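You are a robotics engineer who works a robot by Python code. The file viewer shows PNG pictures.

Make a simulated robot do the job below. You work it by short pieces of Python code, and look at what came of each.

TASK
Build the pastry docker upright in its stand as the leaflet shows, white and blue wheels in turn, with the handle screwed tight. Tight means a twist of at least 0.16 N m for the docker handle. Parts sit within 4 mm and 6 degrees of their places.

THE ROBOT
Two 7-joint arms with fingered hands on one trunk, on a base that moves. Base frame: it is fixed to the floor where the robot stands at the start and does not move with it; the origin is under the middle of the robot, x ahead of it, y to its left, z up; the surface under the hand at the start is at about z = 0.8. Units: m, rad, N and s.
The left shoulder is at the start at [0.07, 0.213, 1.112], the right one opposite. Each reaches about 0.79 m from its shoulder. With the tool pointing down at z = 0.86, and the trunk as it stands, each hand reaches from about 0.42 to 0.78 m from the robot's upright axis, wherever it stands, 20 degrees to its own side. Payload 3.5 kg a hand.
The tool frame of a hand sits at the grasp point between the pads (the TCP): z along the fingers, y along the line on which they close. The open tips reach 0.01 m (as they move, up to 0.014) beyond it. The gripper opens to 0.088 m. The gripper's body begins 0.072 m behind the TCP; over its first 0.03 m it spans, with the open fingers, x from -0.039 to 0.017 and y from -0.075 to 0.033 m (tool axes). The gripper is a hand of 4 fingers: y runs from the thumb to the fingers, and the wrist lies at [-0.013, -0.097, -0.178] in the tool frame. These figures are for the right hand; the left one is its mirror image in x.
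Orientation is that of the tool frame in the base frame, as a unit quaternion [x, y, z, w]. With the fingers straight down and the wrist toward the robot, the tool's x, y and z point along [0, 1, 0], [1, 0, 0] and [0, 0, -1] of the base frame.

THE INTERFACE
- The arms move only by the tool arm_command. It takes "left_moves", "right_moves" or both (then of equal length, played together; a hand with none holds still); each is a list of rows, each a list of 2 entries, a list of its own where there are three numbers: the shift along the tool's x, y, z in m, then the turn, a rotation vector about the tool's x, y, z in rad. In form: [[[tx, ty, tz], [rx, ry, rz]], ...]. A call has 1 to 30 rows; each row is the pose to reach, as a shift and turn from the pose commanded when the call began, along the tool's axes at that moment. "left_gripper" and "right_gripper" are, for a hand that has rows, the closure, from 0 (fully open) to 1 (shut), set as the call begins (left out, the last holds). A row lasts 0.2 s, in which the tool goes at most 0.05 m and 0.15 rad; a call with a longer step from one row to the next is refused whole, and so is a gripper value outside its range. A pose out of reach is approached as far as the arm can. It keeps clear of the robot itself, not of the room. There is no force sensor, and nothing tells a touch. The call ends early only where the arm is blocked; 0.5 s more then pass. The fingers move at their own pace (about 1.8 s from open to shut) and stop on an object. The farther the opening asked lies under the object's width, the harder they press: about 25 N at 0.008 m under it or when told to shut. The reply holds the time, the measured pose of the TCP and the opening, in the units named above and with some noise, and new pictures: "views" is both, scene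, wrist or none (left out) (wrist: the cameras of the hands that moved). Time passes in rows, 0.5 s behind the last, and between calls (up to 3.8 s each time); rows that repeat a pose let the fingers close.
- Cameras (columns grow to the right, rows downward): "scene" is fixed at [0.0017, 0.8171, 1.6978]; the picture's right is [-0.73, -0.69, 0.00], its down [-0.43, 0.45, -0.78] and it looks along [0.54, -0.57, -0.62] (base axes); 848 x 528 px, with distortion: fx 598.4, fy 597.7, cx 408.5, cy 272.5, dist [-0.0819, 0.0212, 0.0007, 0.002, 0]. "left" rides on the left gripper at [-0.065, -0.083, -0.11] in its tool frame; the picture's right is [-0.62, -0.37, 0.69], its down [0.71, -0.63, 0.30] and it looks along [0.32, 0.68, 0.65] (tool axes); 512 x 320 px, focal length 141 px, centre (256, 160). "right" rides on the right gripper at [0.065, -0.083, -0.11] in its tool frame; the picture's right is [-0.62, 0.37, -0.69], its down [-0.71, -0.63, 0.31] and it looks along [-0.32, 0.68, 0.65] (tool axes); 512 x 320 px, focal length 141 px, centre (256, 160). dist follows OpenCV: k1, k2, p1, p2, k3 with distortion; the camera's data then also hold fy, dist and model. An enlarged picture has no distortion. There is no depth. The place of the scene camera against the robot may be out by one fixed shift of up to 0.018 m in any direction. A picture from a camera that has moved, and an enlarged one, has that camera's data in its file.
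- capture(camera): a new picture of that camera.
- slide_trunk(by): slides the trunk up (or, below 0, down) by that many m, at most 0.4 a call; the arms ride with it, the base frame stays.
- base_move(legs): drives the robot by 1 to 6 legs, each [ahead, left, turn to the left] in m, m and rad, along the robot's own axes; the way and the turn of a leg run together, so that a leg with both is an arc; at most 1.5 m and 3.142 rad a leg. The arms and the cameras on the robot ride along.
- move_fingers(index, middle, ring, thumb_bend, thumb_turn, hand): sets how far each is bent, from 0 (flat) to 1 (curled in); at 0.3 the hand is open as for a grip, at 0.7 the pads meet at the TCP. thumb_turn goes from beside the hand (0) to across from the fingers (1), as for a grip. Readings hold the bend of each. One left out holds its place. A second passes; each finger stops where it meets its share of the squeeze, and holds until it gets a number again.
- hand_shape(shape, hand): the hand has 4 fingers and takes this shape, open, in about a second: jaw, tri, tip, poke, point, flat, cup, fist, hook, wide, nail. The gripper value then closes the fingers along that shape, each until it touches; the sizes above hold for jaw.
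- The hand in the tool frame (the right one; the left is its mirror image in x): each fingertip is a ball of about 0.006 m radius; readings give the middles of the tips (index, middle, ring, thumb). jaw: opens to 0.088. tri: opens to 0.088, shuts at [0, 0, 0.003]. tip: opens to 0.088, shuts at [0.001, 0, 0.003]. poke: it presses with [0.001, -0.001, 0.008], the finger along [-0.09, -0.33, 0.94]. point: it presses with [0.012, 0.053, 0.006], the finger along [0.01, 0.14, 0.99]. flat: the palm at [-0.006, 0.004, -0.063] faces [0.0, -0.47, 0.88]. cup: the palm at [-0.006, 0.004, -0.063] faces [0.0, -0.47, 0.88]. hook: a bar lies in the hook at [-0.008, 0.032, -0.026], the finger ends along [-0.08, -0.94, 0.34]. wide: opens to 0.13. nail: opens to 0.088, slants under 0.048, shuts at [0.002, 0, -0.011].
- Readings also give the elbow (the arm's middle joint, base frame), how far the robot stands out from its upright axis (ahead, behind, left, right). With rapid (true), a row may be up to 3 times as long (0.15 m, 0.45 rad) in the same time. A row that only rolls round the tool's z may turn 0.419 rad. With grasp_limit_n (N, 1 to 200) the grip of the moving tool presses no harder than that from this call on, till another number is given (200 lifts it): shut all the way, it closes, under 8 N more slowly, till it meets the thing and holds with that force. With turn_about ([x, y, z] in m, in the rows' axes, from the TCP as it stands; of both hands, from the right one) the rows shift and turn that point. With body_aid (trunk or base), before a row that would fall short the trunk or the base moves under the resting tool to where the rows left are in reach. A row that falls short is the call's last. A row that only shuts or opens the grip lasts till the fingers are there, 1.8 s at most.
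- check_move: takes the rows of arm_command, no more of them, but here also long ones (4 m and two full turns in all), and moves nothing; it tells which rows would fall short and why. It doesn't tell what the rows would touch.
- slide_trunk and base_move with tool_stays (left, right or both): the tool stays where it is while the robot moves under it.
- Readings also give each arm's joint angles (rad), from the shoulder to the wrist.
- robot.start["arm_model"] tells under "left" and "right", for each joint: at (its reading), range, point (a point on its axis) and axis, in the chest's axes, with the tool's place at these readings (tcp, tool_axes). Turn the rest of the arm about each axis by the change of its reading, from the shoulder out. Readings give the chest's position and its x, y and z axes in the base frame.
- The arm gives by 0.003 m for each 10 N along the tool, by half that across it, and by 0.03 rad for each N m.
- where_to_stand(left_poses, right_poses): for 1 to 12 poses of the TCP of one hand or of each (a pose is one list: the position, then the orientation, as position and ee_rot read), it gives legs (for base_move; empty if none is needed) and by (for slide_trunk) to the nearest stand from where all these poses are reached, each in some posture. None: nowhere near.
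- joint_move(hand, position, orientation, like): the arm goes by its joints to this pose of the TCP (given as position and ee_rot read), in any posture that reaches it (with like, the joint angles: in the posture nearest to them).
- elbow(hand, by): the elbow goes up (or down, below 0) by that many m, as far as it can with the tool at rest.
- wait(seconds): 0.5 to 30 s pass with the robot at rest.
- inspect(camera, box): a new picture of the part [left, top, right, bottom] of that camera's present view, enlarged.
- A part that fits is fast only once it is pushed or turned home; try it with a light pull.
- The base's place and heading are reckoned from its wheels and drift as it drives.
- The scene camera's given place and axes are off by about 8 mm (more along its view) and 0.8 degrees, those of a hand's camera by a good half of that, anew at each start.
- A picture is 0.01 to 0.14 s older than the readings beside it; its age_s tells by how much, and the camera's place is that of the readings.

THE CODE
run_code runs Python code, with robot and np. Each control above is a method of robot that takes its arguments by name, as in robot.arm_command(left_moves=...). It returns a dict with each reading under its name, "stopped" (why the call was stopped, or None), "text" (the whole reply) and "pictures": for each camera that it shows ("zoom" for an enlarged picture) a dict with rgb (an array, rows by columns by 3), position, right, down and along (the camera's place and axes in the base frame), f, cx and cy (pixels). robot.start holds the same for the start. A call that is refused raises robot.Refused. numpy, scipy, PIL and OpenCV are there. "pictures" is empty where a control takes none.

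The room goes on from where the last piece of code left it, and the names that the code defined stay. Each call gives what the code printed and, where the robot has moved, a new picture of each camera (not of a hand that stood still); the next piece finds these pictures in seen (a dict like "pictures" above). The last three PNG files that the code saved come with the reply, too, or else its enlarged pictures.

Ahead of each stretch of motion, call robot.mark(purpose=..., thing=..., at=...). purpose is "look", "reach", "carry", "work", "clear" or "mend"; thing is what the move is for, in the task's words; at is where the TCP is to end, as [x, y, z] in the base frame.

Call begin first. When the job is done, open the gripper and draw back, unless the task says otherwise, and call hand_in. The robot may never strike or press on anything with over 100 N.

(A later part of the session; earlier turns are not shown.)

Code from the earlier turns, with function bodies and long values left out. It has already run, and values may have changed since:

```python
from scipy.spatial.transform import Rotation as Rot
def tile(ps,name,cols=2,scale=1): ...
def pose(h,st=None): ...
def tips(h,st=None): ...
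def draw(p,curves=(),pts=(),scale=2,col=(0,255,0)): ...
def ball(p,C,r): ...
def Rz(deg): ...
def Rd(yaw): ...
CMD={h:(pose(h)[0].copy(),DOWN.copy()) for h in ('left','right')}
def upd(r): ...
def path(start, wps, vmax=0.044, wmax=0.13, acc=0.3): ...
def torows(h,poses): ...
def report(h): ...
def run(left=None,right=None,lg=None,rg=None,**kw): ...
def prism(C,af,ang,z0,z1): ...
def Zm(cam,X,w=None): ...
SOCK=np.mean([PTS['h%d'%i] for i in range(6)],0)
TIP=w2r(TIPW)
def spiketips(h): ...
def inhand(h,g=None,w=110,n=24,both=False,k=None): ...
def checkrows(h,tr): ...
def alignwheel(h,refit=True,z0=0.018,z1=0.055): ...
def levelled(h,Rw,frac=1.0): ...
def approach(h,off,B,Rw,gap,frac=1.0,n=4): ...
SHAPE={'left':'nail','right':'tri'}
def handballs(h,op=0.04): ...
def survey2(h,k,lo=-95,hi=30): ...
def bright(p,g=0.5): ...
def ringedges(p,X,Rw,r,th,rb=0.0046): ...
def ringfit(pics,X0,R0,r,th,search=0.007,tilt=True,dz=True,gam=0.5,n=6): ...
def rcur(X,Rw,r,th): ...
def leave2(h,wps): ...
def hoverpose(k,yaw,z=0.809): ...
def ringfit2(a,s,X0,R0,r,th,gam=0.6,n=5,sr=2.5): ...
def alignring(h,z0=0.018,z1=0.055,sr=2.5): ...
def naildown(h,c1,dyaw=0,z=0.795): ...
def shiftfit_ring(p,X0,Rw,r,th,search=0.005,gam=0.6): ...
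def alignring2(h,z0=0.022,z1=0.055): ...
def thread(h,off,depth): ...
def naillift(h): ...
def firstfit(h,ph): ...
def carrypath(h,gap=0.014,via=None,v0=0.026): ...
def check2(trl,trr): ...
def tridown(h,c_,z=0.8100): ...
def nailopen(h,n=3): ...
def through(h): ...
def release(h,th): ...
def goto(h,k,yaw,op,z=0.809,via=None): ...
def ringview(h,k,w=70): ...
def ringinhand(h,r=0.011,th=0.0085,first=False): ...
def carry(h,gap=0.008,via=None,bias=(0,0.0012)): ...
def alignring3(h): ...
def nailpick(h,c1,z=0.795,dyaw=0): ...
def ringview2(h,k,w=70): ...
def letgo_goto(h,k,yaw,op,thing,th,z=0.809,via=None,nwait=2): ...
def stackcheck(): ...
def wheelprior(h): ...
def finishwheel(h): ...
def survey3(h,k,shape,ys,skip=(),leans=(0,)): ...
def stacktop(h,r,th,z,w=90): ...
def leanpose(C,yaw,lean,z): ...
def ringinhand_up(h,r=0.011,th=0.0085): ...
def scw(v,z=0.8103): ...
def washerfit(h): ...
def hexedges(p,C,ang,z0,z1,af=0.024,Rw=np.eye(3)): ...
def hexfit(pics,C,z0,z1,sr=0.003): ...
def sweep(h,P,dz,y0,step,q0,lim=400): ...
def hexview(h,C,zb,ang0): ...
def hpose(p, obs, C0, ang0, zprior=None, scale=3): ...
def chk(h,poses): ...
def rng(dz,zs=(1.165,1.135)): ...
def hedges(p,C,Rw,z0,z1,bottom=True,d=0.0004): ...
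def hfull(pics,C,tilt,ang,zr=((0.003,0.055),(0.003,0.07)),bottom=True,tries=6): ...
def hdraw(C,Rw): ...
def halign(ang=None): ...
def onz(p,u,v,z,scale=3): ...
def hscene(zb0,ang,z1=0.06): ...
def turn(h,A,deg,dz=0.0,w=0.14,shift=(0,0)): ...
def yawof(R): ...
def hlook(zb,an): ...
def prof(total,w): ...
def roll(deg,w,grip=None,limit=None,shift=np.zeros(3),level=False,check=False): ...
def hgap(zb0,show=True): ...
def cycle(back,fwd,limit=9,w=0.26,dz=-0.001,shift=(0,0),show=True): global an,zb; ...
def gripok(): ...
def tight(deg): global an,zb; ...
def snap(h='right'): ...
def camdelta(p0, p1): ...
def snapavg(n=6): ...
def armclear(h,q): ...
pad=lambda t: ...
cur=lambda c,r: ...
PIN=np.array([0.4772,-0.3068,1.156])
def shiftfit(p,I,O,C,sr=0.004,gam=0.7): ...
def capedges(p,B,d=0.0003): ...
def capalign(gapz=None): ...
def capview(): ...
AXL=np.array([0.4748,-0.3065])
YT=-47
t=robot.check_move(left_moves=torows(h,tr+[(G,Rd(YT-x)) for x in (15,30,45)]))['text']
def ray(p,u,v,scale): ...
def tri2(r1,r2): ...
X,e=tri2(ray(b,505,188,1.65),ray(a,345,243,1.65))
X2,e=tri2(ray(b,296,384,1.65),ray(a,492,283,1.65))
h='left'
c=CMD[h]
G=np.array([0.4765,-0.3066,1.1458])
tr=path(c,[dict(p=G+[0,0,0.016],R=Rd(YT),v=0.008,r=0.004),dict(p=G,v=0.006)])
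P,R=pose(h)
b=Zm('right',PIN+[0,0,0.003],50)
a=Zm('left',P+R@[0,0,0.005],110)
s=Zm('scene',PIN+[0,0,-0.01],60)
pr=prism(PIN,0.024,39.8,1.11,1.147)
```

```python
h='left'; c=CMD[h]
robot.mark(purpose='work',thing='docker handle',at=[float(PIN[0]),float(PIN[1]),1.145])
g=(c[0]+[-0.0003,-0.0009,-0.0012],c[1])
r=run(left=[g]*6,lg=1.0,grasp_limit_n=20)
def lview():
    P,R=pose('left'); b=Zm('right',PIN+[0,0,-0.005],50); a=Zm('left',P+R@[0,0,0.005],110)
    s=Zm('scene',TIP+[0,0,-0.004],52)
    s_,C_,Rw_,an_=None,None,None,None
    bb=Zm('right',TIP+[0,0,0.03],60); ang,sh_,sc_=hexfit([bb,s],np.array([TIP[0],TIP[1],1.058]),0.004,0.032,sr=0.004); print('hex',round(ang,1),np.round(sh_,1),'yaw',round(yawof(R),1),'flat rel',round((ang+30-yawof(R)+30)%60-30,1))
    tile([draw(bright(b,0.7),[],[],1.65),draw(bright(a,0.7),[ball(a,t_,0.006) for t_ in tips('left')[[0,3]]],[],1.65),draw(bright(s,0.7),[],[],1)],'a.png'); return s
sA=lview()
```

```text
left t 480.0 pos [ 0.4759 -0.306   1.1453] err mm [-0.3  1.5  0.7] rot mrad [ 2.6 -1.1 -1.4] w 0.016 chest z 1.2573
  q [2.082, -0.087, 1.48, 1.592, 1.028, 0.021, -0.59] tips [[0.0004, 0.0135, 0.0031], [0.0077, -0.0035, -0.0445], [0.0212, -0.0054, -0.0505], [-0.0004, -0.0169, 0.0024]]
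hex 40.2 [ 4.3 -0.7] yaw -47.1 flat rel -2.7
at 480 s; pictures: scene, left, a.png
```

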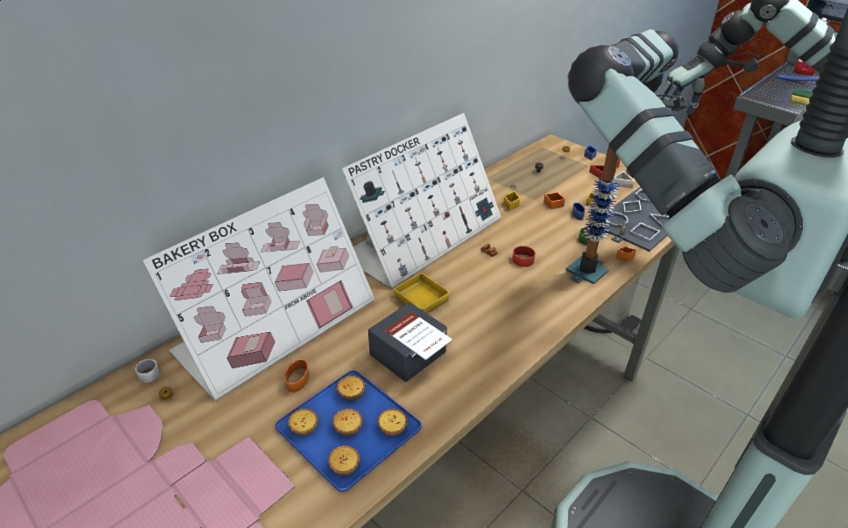

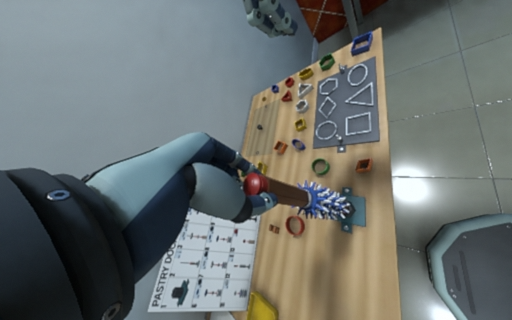

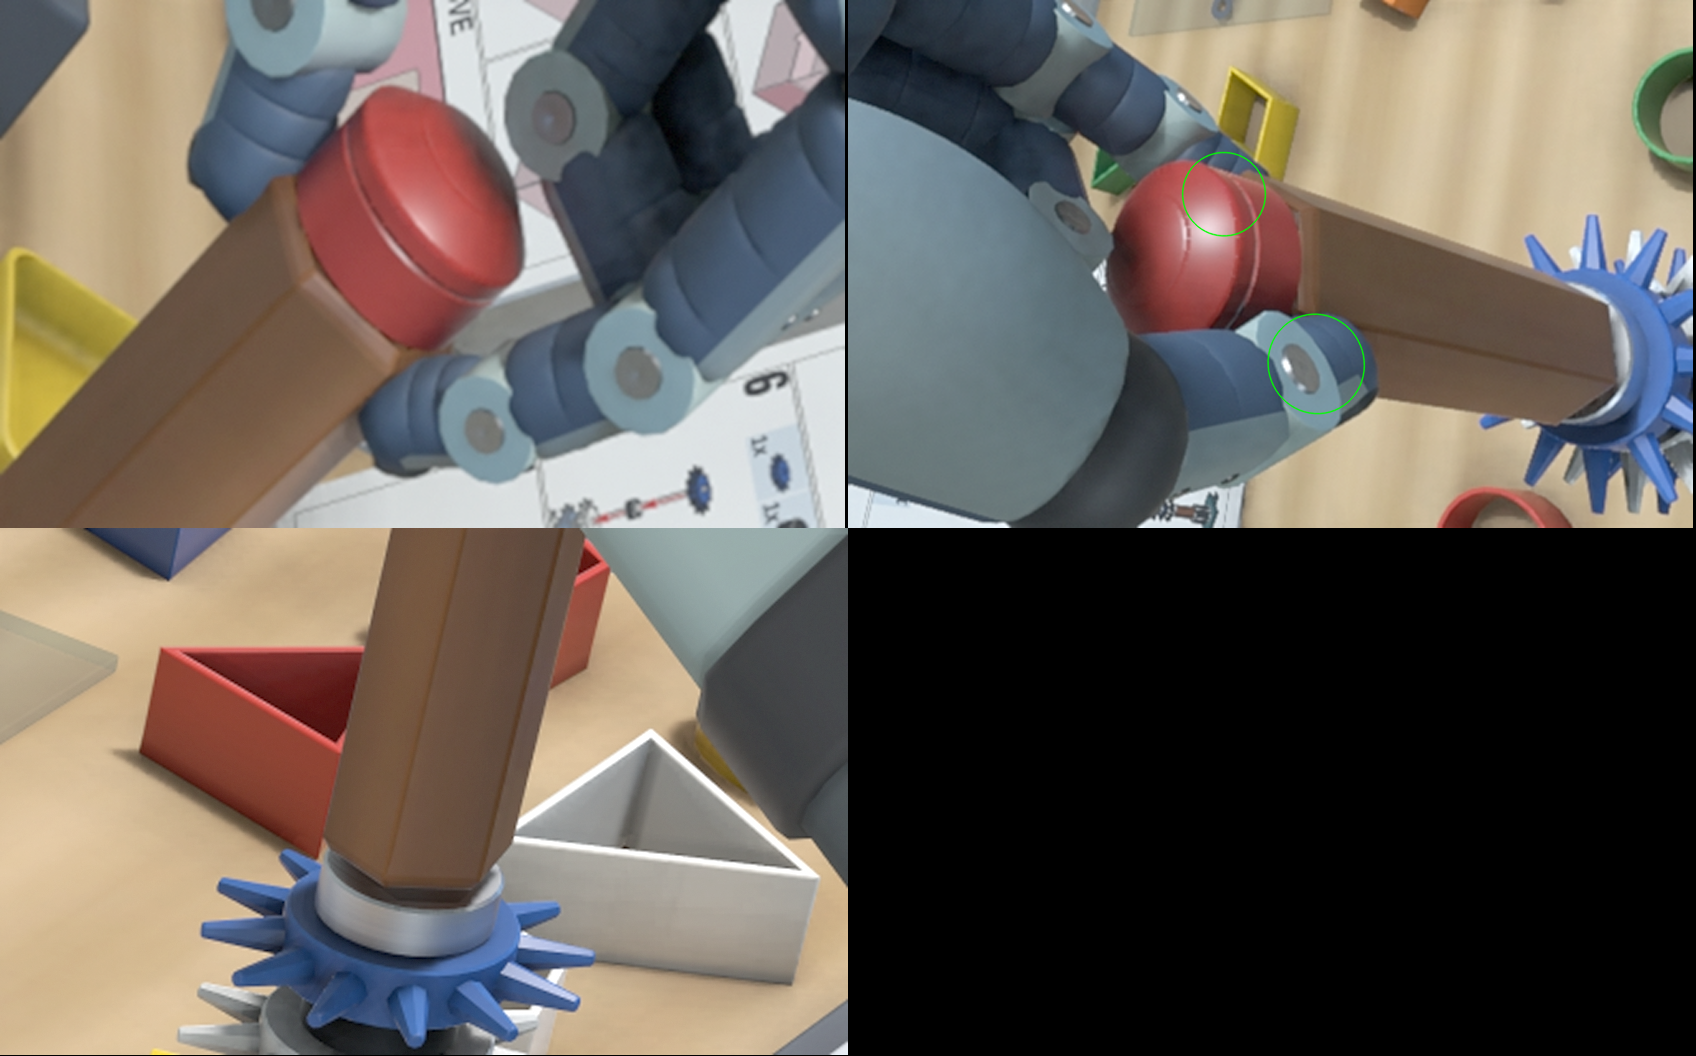

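```python
def ltight(deg):
    c=CMD['left']; n=max(3,int(abs(deg)/4)); return run(left=[(c[0],Rz(deg*(i+1)/n)@c[1]) for i in range(n)])
r=ltight(-17); sB=lview()
```

```text
left t 481.8 pos [ 0.4758 -0.3062  1.1454] err mm [-0.4  1.3  0.8] rot mrad [1.  4.3 4.2] w 0.0151 chest z 1.2575
  q [2.051, -0.023, 1.454, 1.569, 0.88, -0.117, -0.906] tips [[0.0001, 0.0146, 0.0046], [0.0074, -0.0019, -0.0488], [0.0208, -0.0037, -0.0557], [-0.0043, -0.0158, 0.0023]]
hex 38.2 [ 3.6 -1.5] yaw -63.8 flat rel 12.0
at 482 s; pictures: scene, left, a.png
```

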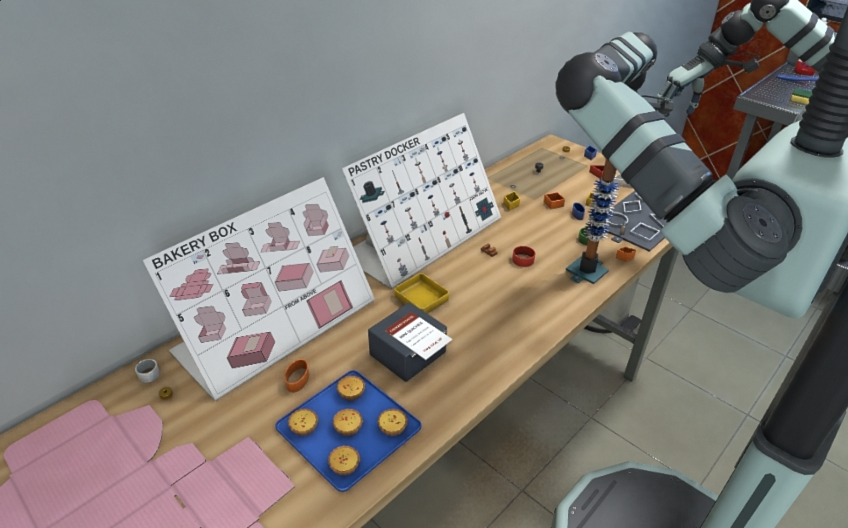

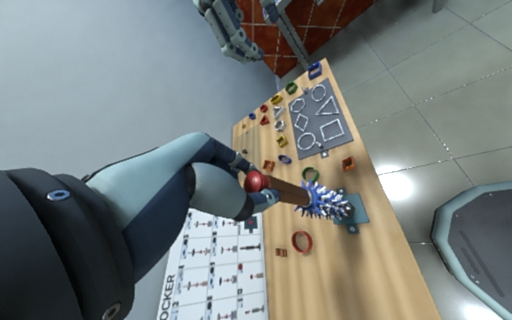

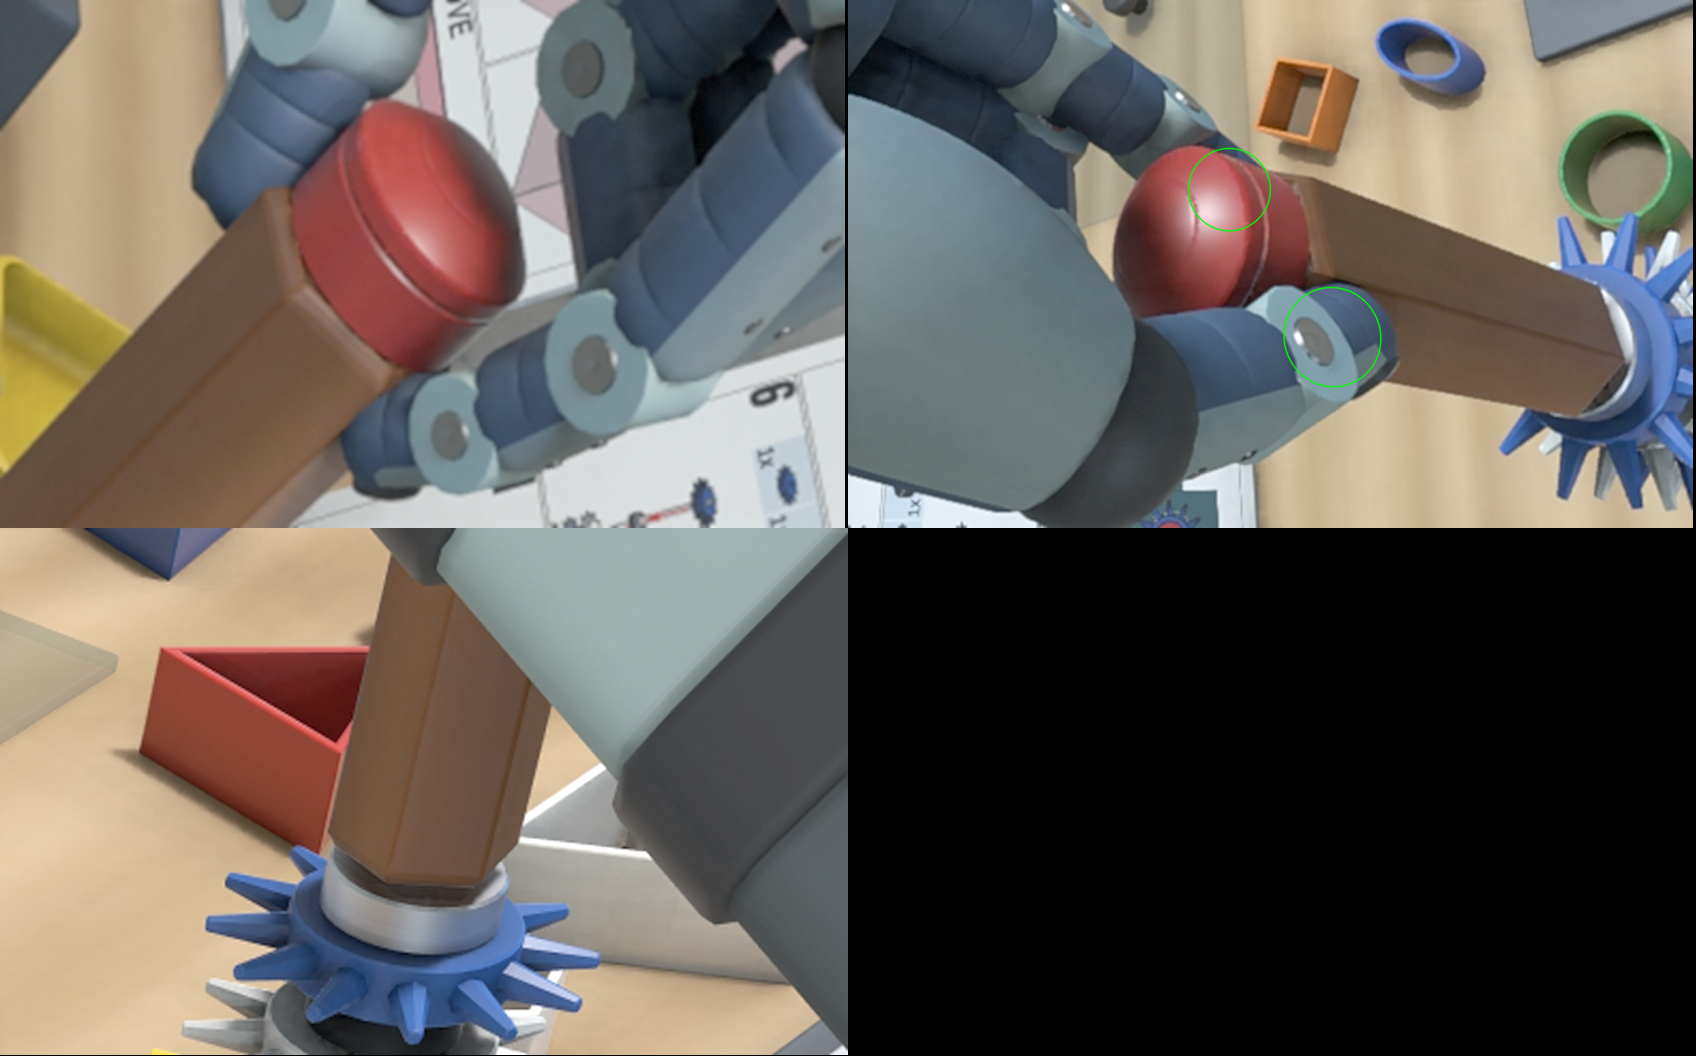

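```python
r=ltight(-10); sC=lview()
```

```text
left t 482.7 pos [ 0.4761 -0.3064  1.1454] err mm [-0.1  1.1  0.8] rot mrad [-1.4 -4.2  9.6] w 0.0153 chest z 1.2572
  q [2.023, -0.002, 1.454, 1.532, 0.829, -0.211, -1.098] tips [[0.0001, 0.0146, 0.0046], [0.0074, -0.0019, -0.0488], [0.0208, -0.0037, -0.0557], [-0.0046, -0.0163, 0.0021]]
hex 36.3 [ 3.7 -0.9] yaw -73.4 flat rel 19.7
at 483 s; pictures: scene, left, a.png
```

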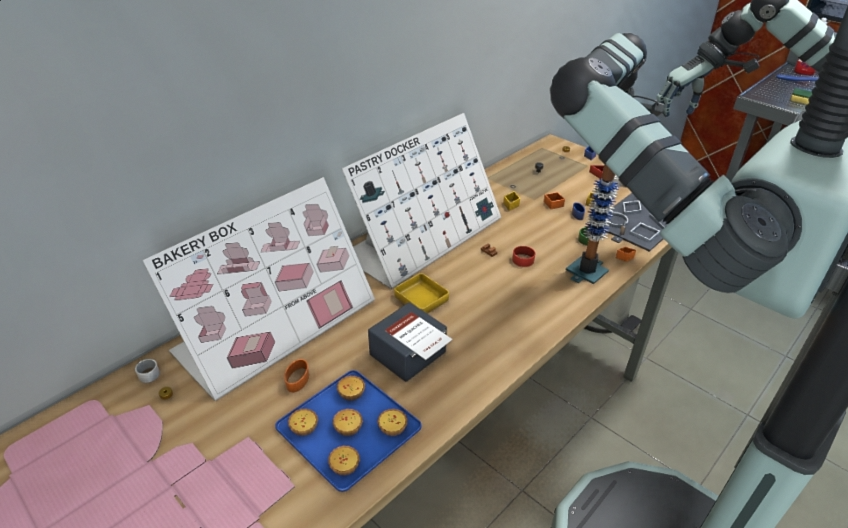

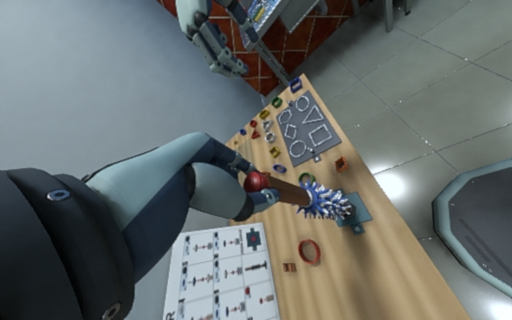

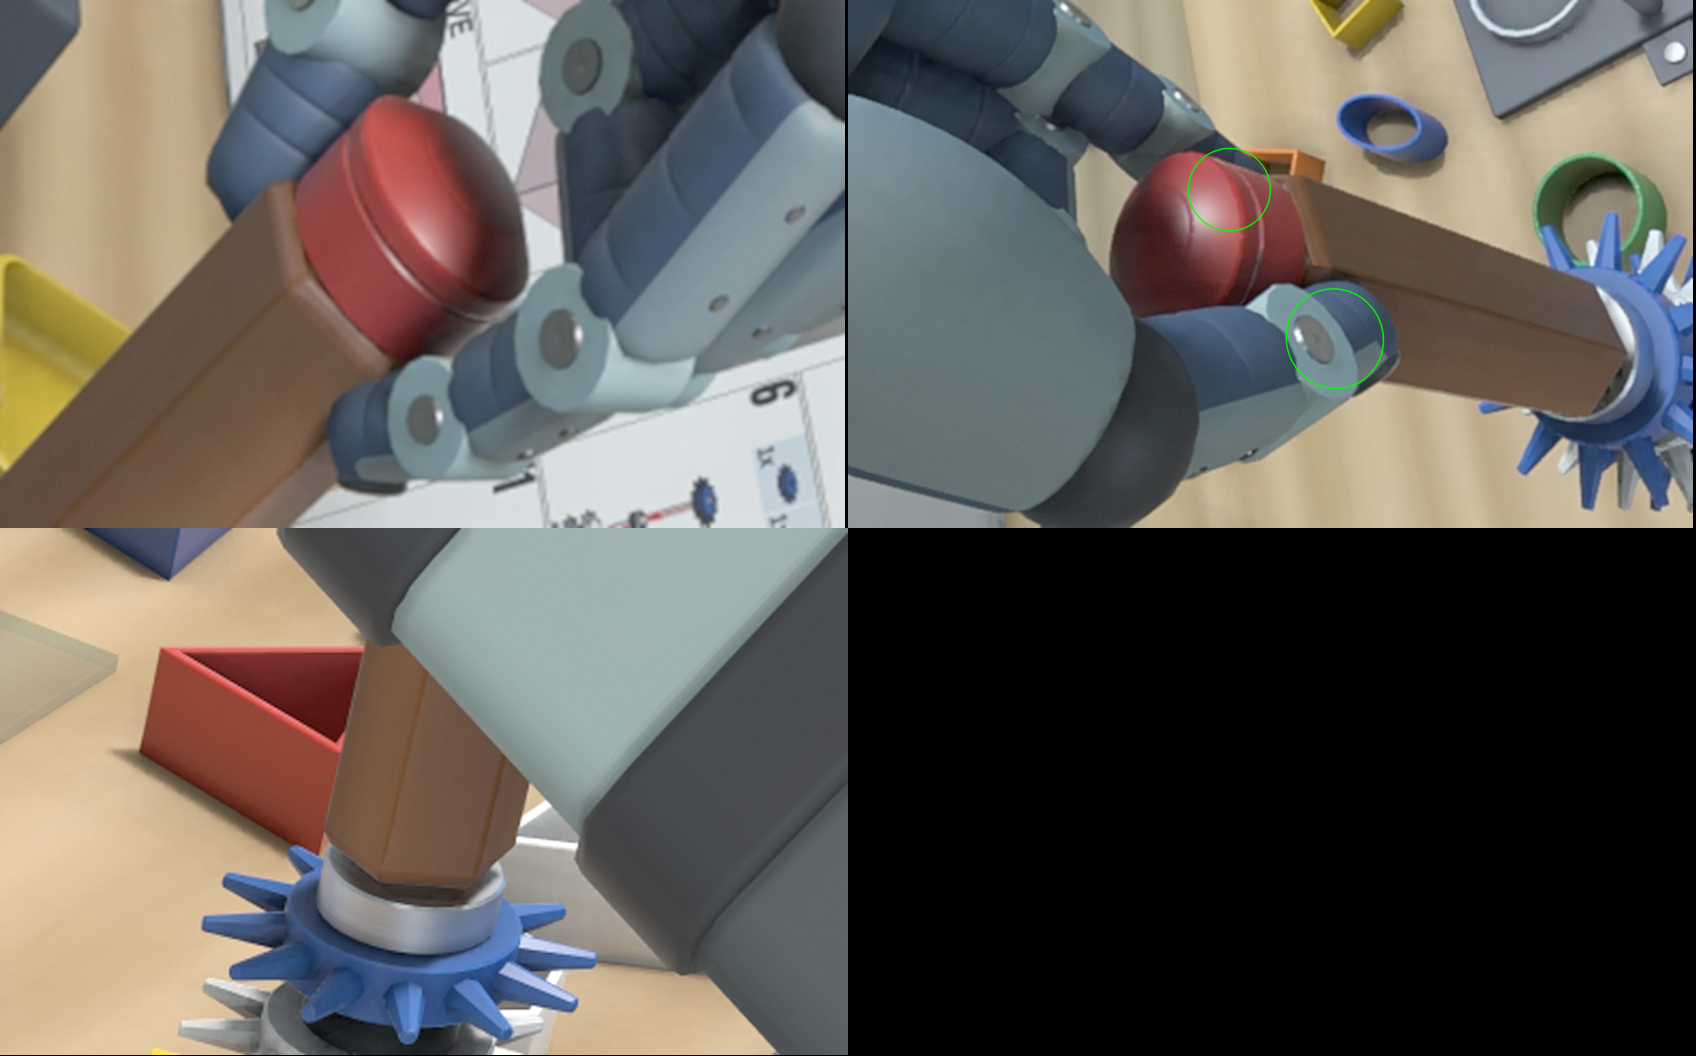

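```python
def snapavg(n=5,h='left'):
    ps=[snap(h) for _ in range(n)]; p=dict(ps[0]); p['rgb']=np.mean([np.asarray(q['rgb']).astype(float) for q in ps],0).round().astype(np.uint8); return p
def mirror(p):
    q=dict(p); q['rgb']=np.ascontiguousarray(np.asarray(p['rgb'])[:,::-1]); q['right']=-np.array(p['right']); q['cx']=511-p['cx']; return q
pB=snapavg(); R_l=pose('left')[1]
robot.mark(purpose='clear',thing='docker handle',at=[0.42,-0.03,1.2])
r=run(left=[CMD['left']],lg=0.5,grasp_limit_n=200)
pC=snapavg(); print('readings mrad',np.round(Rot.from_matrix(pose('left')[1]@R_l.T).as_rotvec()*1e3,1),'camera',camdelta(mirror(pB),mirror(pC)))
sD=lview()
```

```text
left t 484.3 pos [ 0.4739 -0.3063  1.146 ] err mm [-2.3  1.2  1.4] rot mrad [0.  0.  1.7] w 0.0443 chest z 1.2578
  q [2.025, -0.002, 1.454, 1.529, 0.829, -0.218, -1.105] tips [[-0.0005, 0.028, 0.0034], [0.007, -0.0028, -0.0398], [0.0213, -0.0065, -0.0475], [-0.0013, -0.0291, 0.0033]]
readings mrad [ 1.4  4.2 -7.9] camera (array([  0.42,   1.53, -10.39,  -0.45,   0.68,   0.77]), 252, 0.109)
hex 36.2 [2.6 0. ] yaw -73.9 flat rel 20.1
at 484 s; pictures: scene, left, a.png
```

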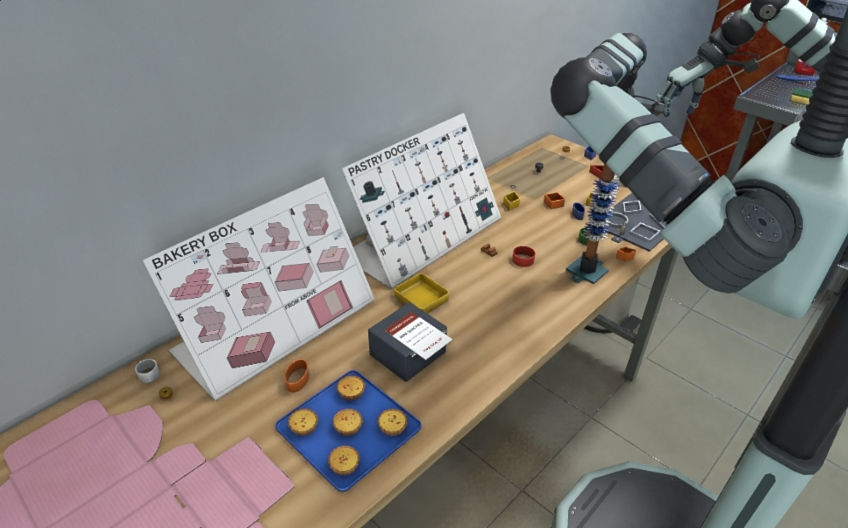

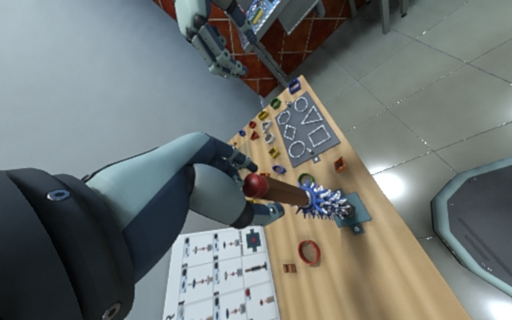

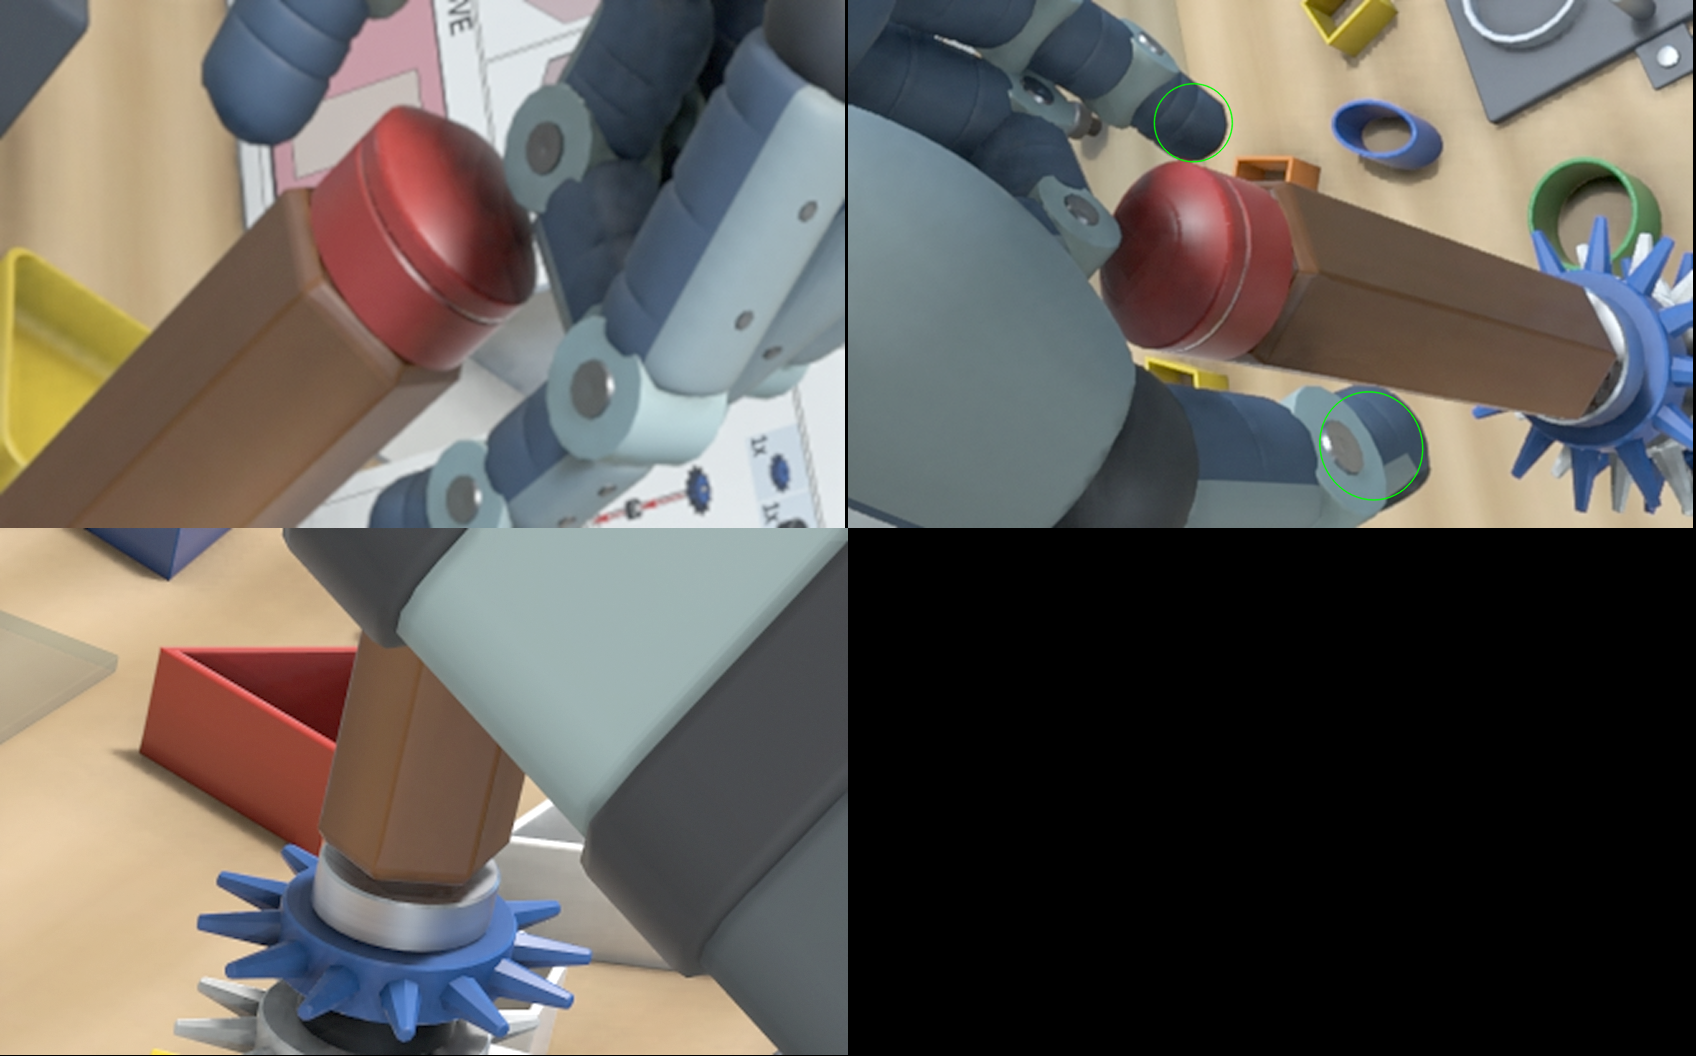

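```python
h='left'; c=CMD[h]
tr=path(c,[dict(p=c[0]+[0,0,0.06],v=0.02,r=0.008),dict(p=[0.46,-0.15,1.205],R=Rd(-55),v=0.04,r=0.05),dict(p=[0.43,0.10,1.15],R=Rd(-35),v=0.04)])
t=robot.check_move(left_moves=torows(h,tr))['text']; print(len(tr),t[:100]); print([(round(float(p[2]),3),round(float(np.hypot(*(p-PIN)[:2])),3)) for p,_ in tr[:7]])
if t.startswith('every'):
    r=run(left=tr)
    s1=Zm('scene',[TIP[0],TIP[1],0.985],270); s2=Zm('scene',[TIP[0],TIP[1],0.975],150); b=Zm('right',[TIP[0],TIP[1],1.02],170); s3=Zm('scene',[TIP[0],TIP[1],1.105],110)
    ax=[[np.array([SOCK[0],SOCK[1],0.85]),np.array([SOCK[0],SOCK[1],1.17])]]
    tile([draw(s1,ax,[],1),draw(s2,[],[],1),draw(b,[],[],1.65),draw(s3,[],[],1)],'a.png')
```

```text
16 every row is in reach
left fingertips at the last pose, as now bent (base frame): [[0.452, 0.085, 1.
[(1.152, 0.001), (1.17, 0.001), (1.19, 0.001), (1.205, 0.01), (1.205, 0.044), (1.205, 0.083), (1.205, 0.122)]
left t 488.5 pos [0.4294 0.1024 1.1515] err mm [-0.6  2.4  1.5] rot mrad [ 4.4  4.5 -1.3] w 0.0447 chest z 1.2573
  q [2.264, 1.349, 1.45, 2.412, 1.253, -0.197, -0.976] tips [[-0.0005, 0.028, 0.0034], [0.007, -0.0028, -0.0398], [0.0213, -0.0065, -0.0475], [-0.0007, -0.0289, 0.0031]]
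at 489 s; pictures: scene, left, a.png
```

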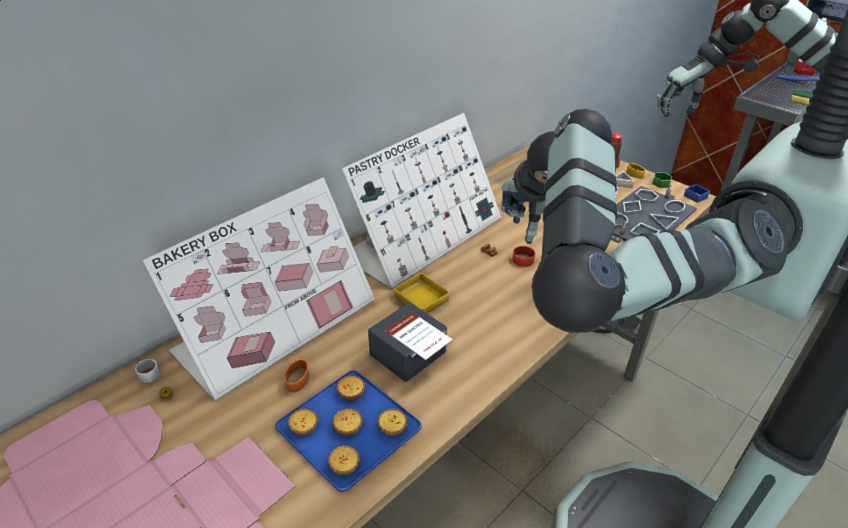

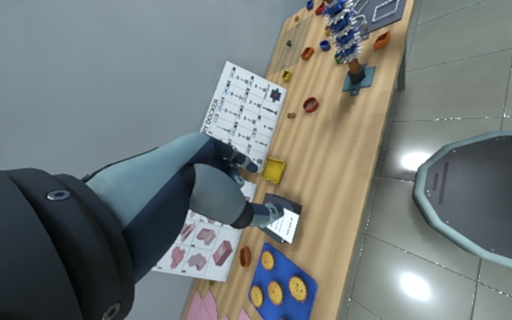

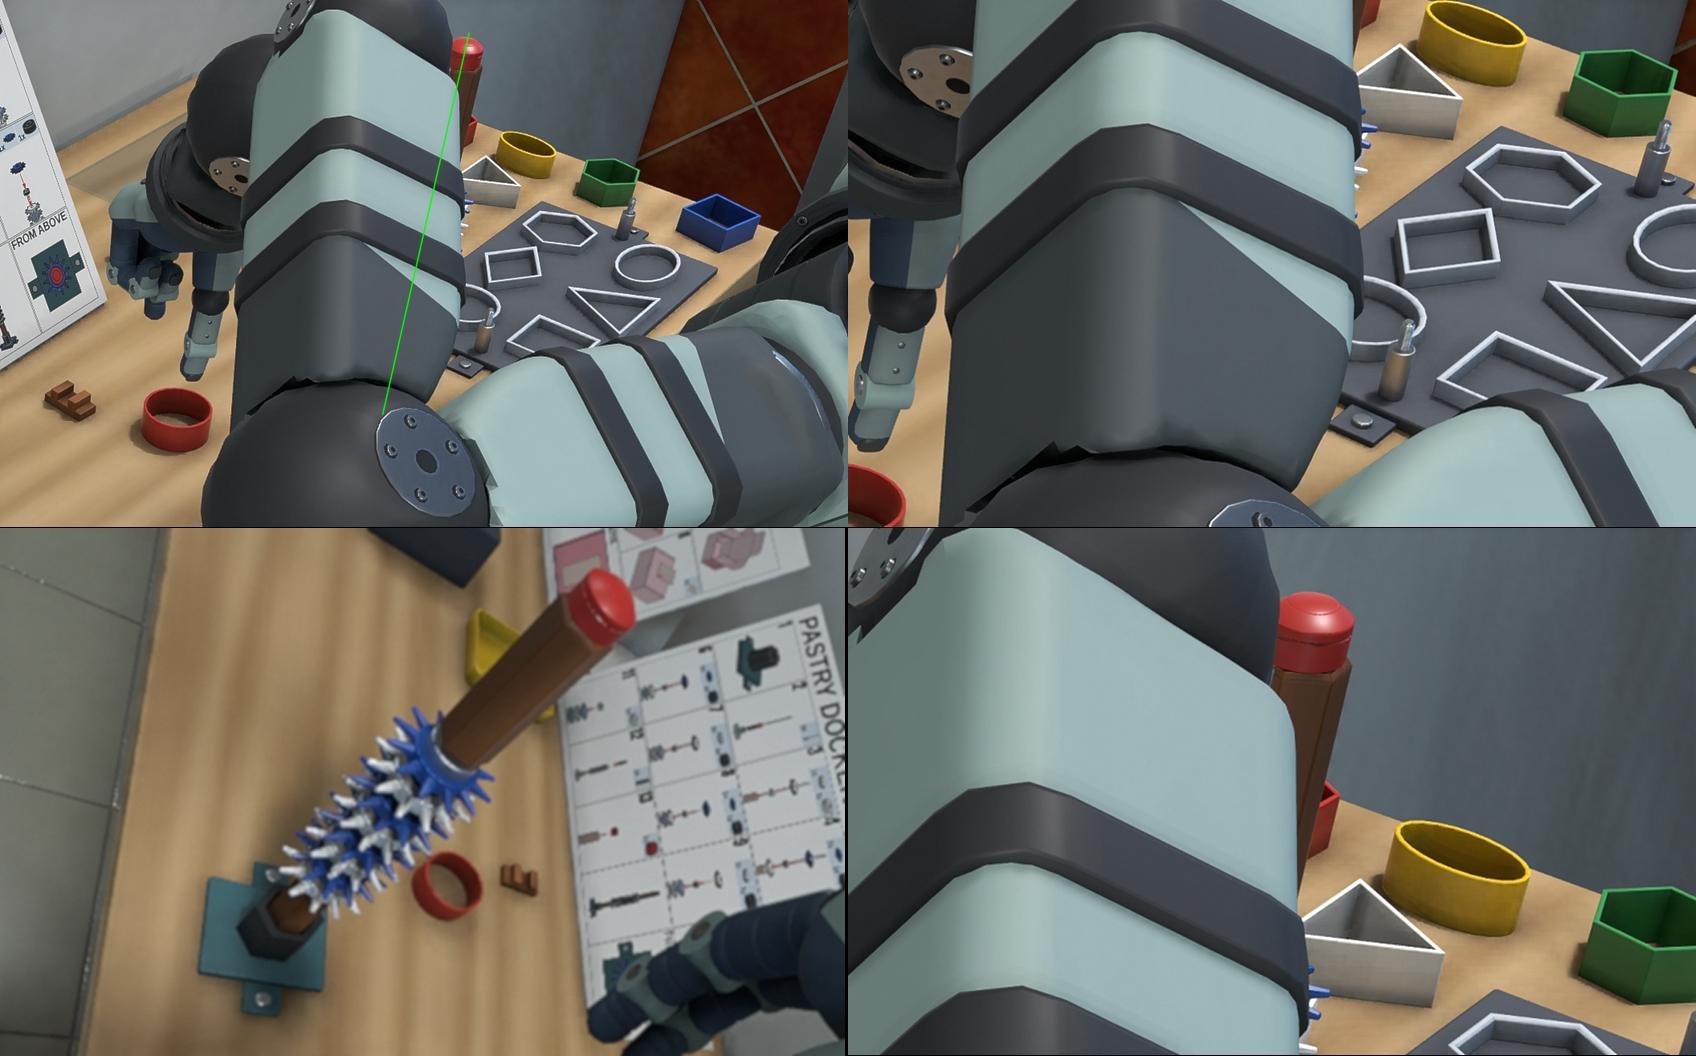

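```python
b=Zm('right',PIN+[0,0,-0.008],36); l=Zm('left',[TIP[0],TIP[1],0.95],130); l2=Zm('left',[TIP[0],TIP[1],0.86],70); s=Zm('scene',PIN+[0,0,-0.006],48)
tile([draw(bright(b,0.7),[],[],1.65),draw(l,[],[],1.65),draw(l2,[],[],1.65),s],'a.png')
```

```text
at 489 s; pictures: a.png
```

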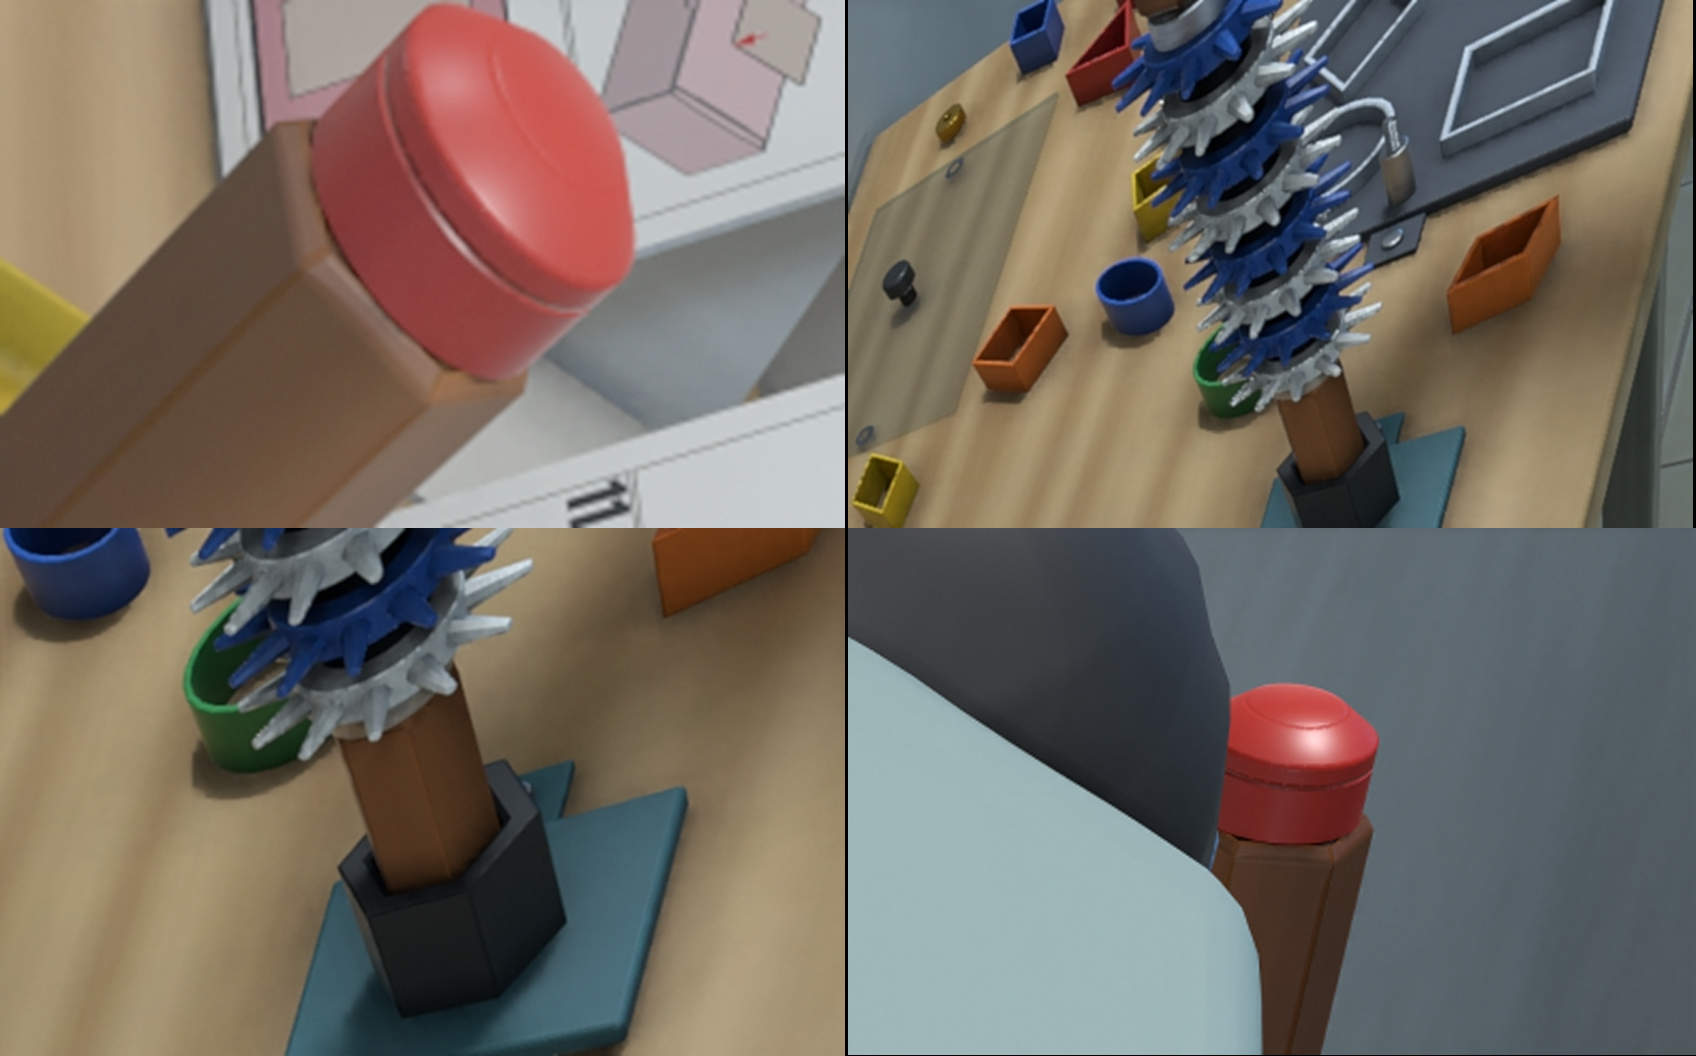

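Request:
hand_in()

```text
Handed in.
```

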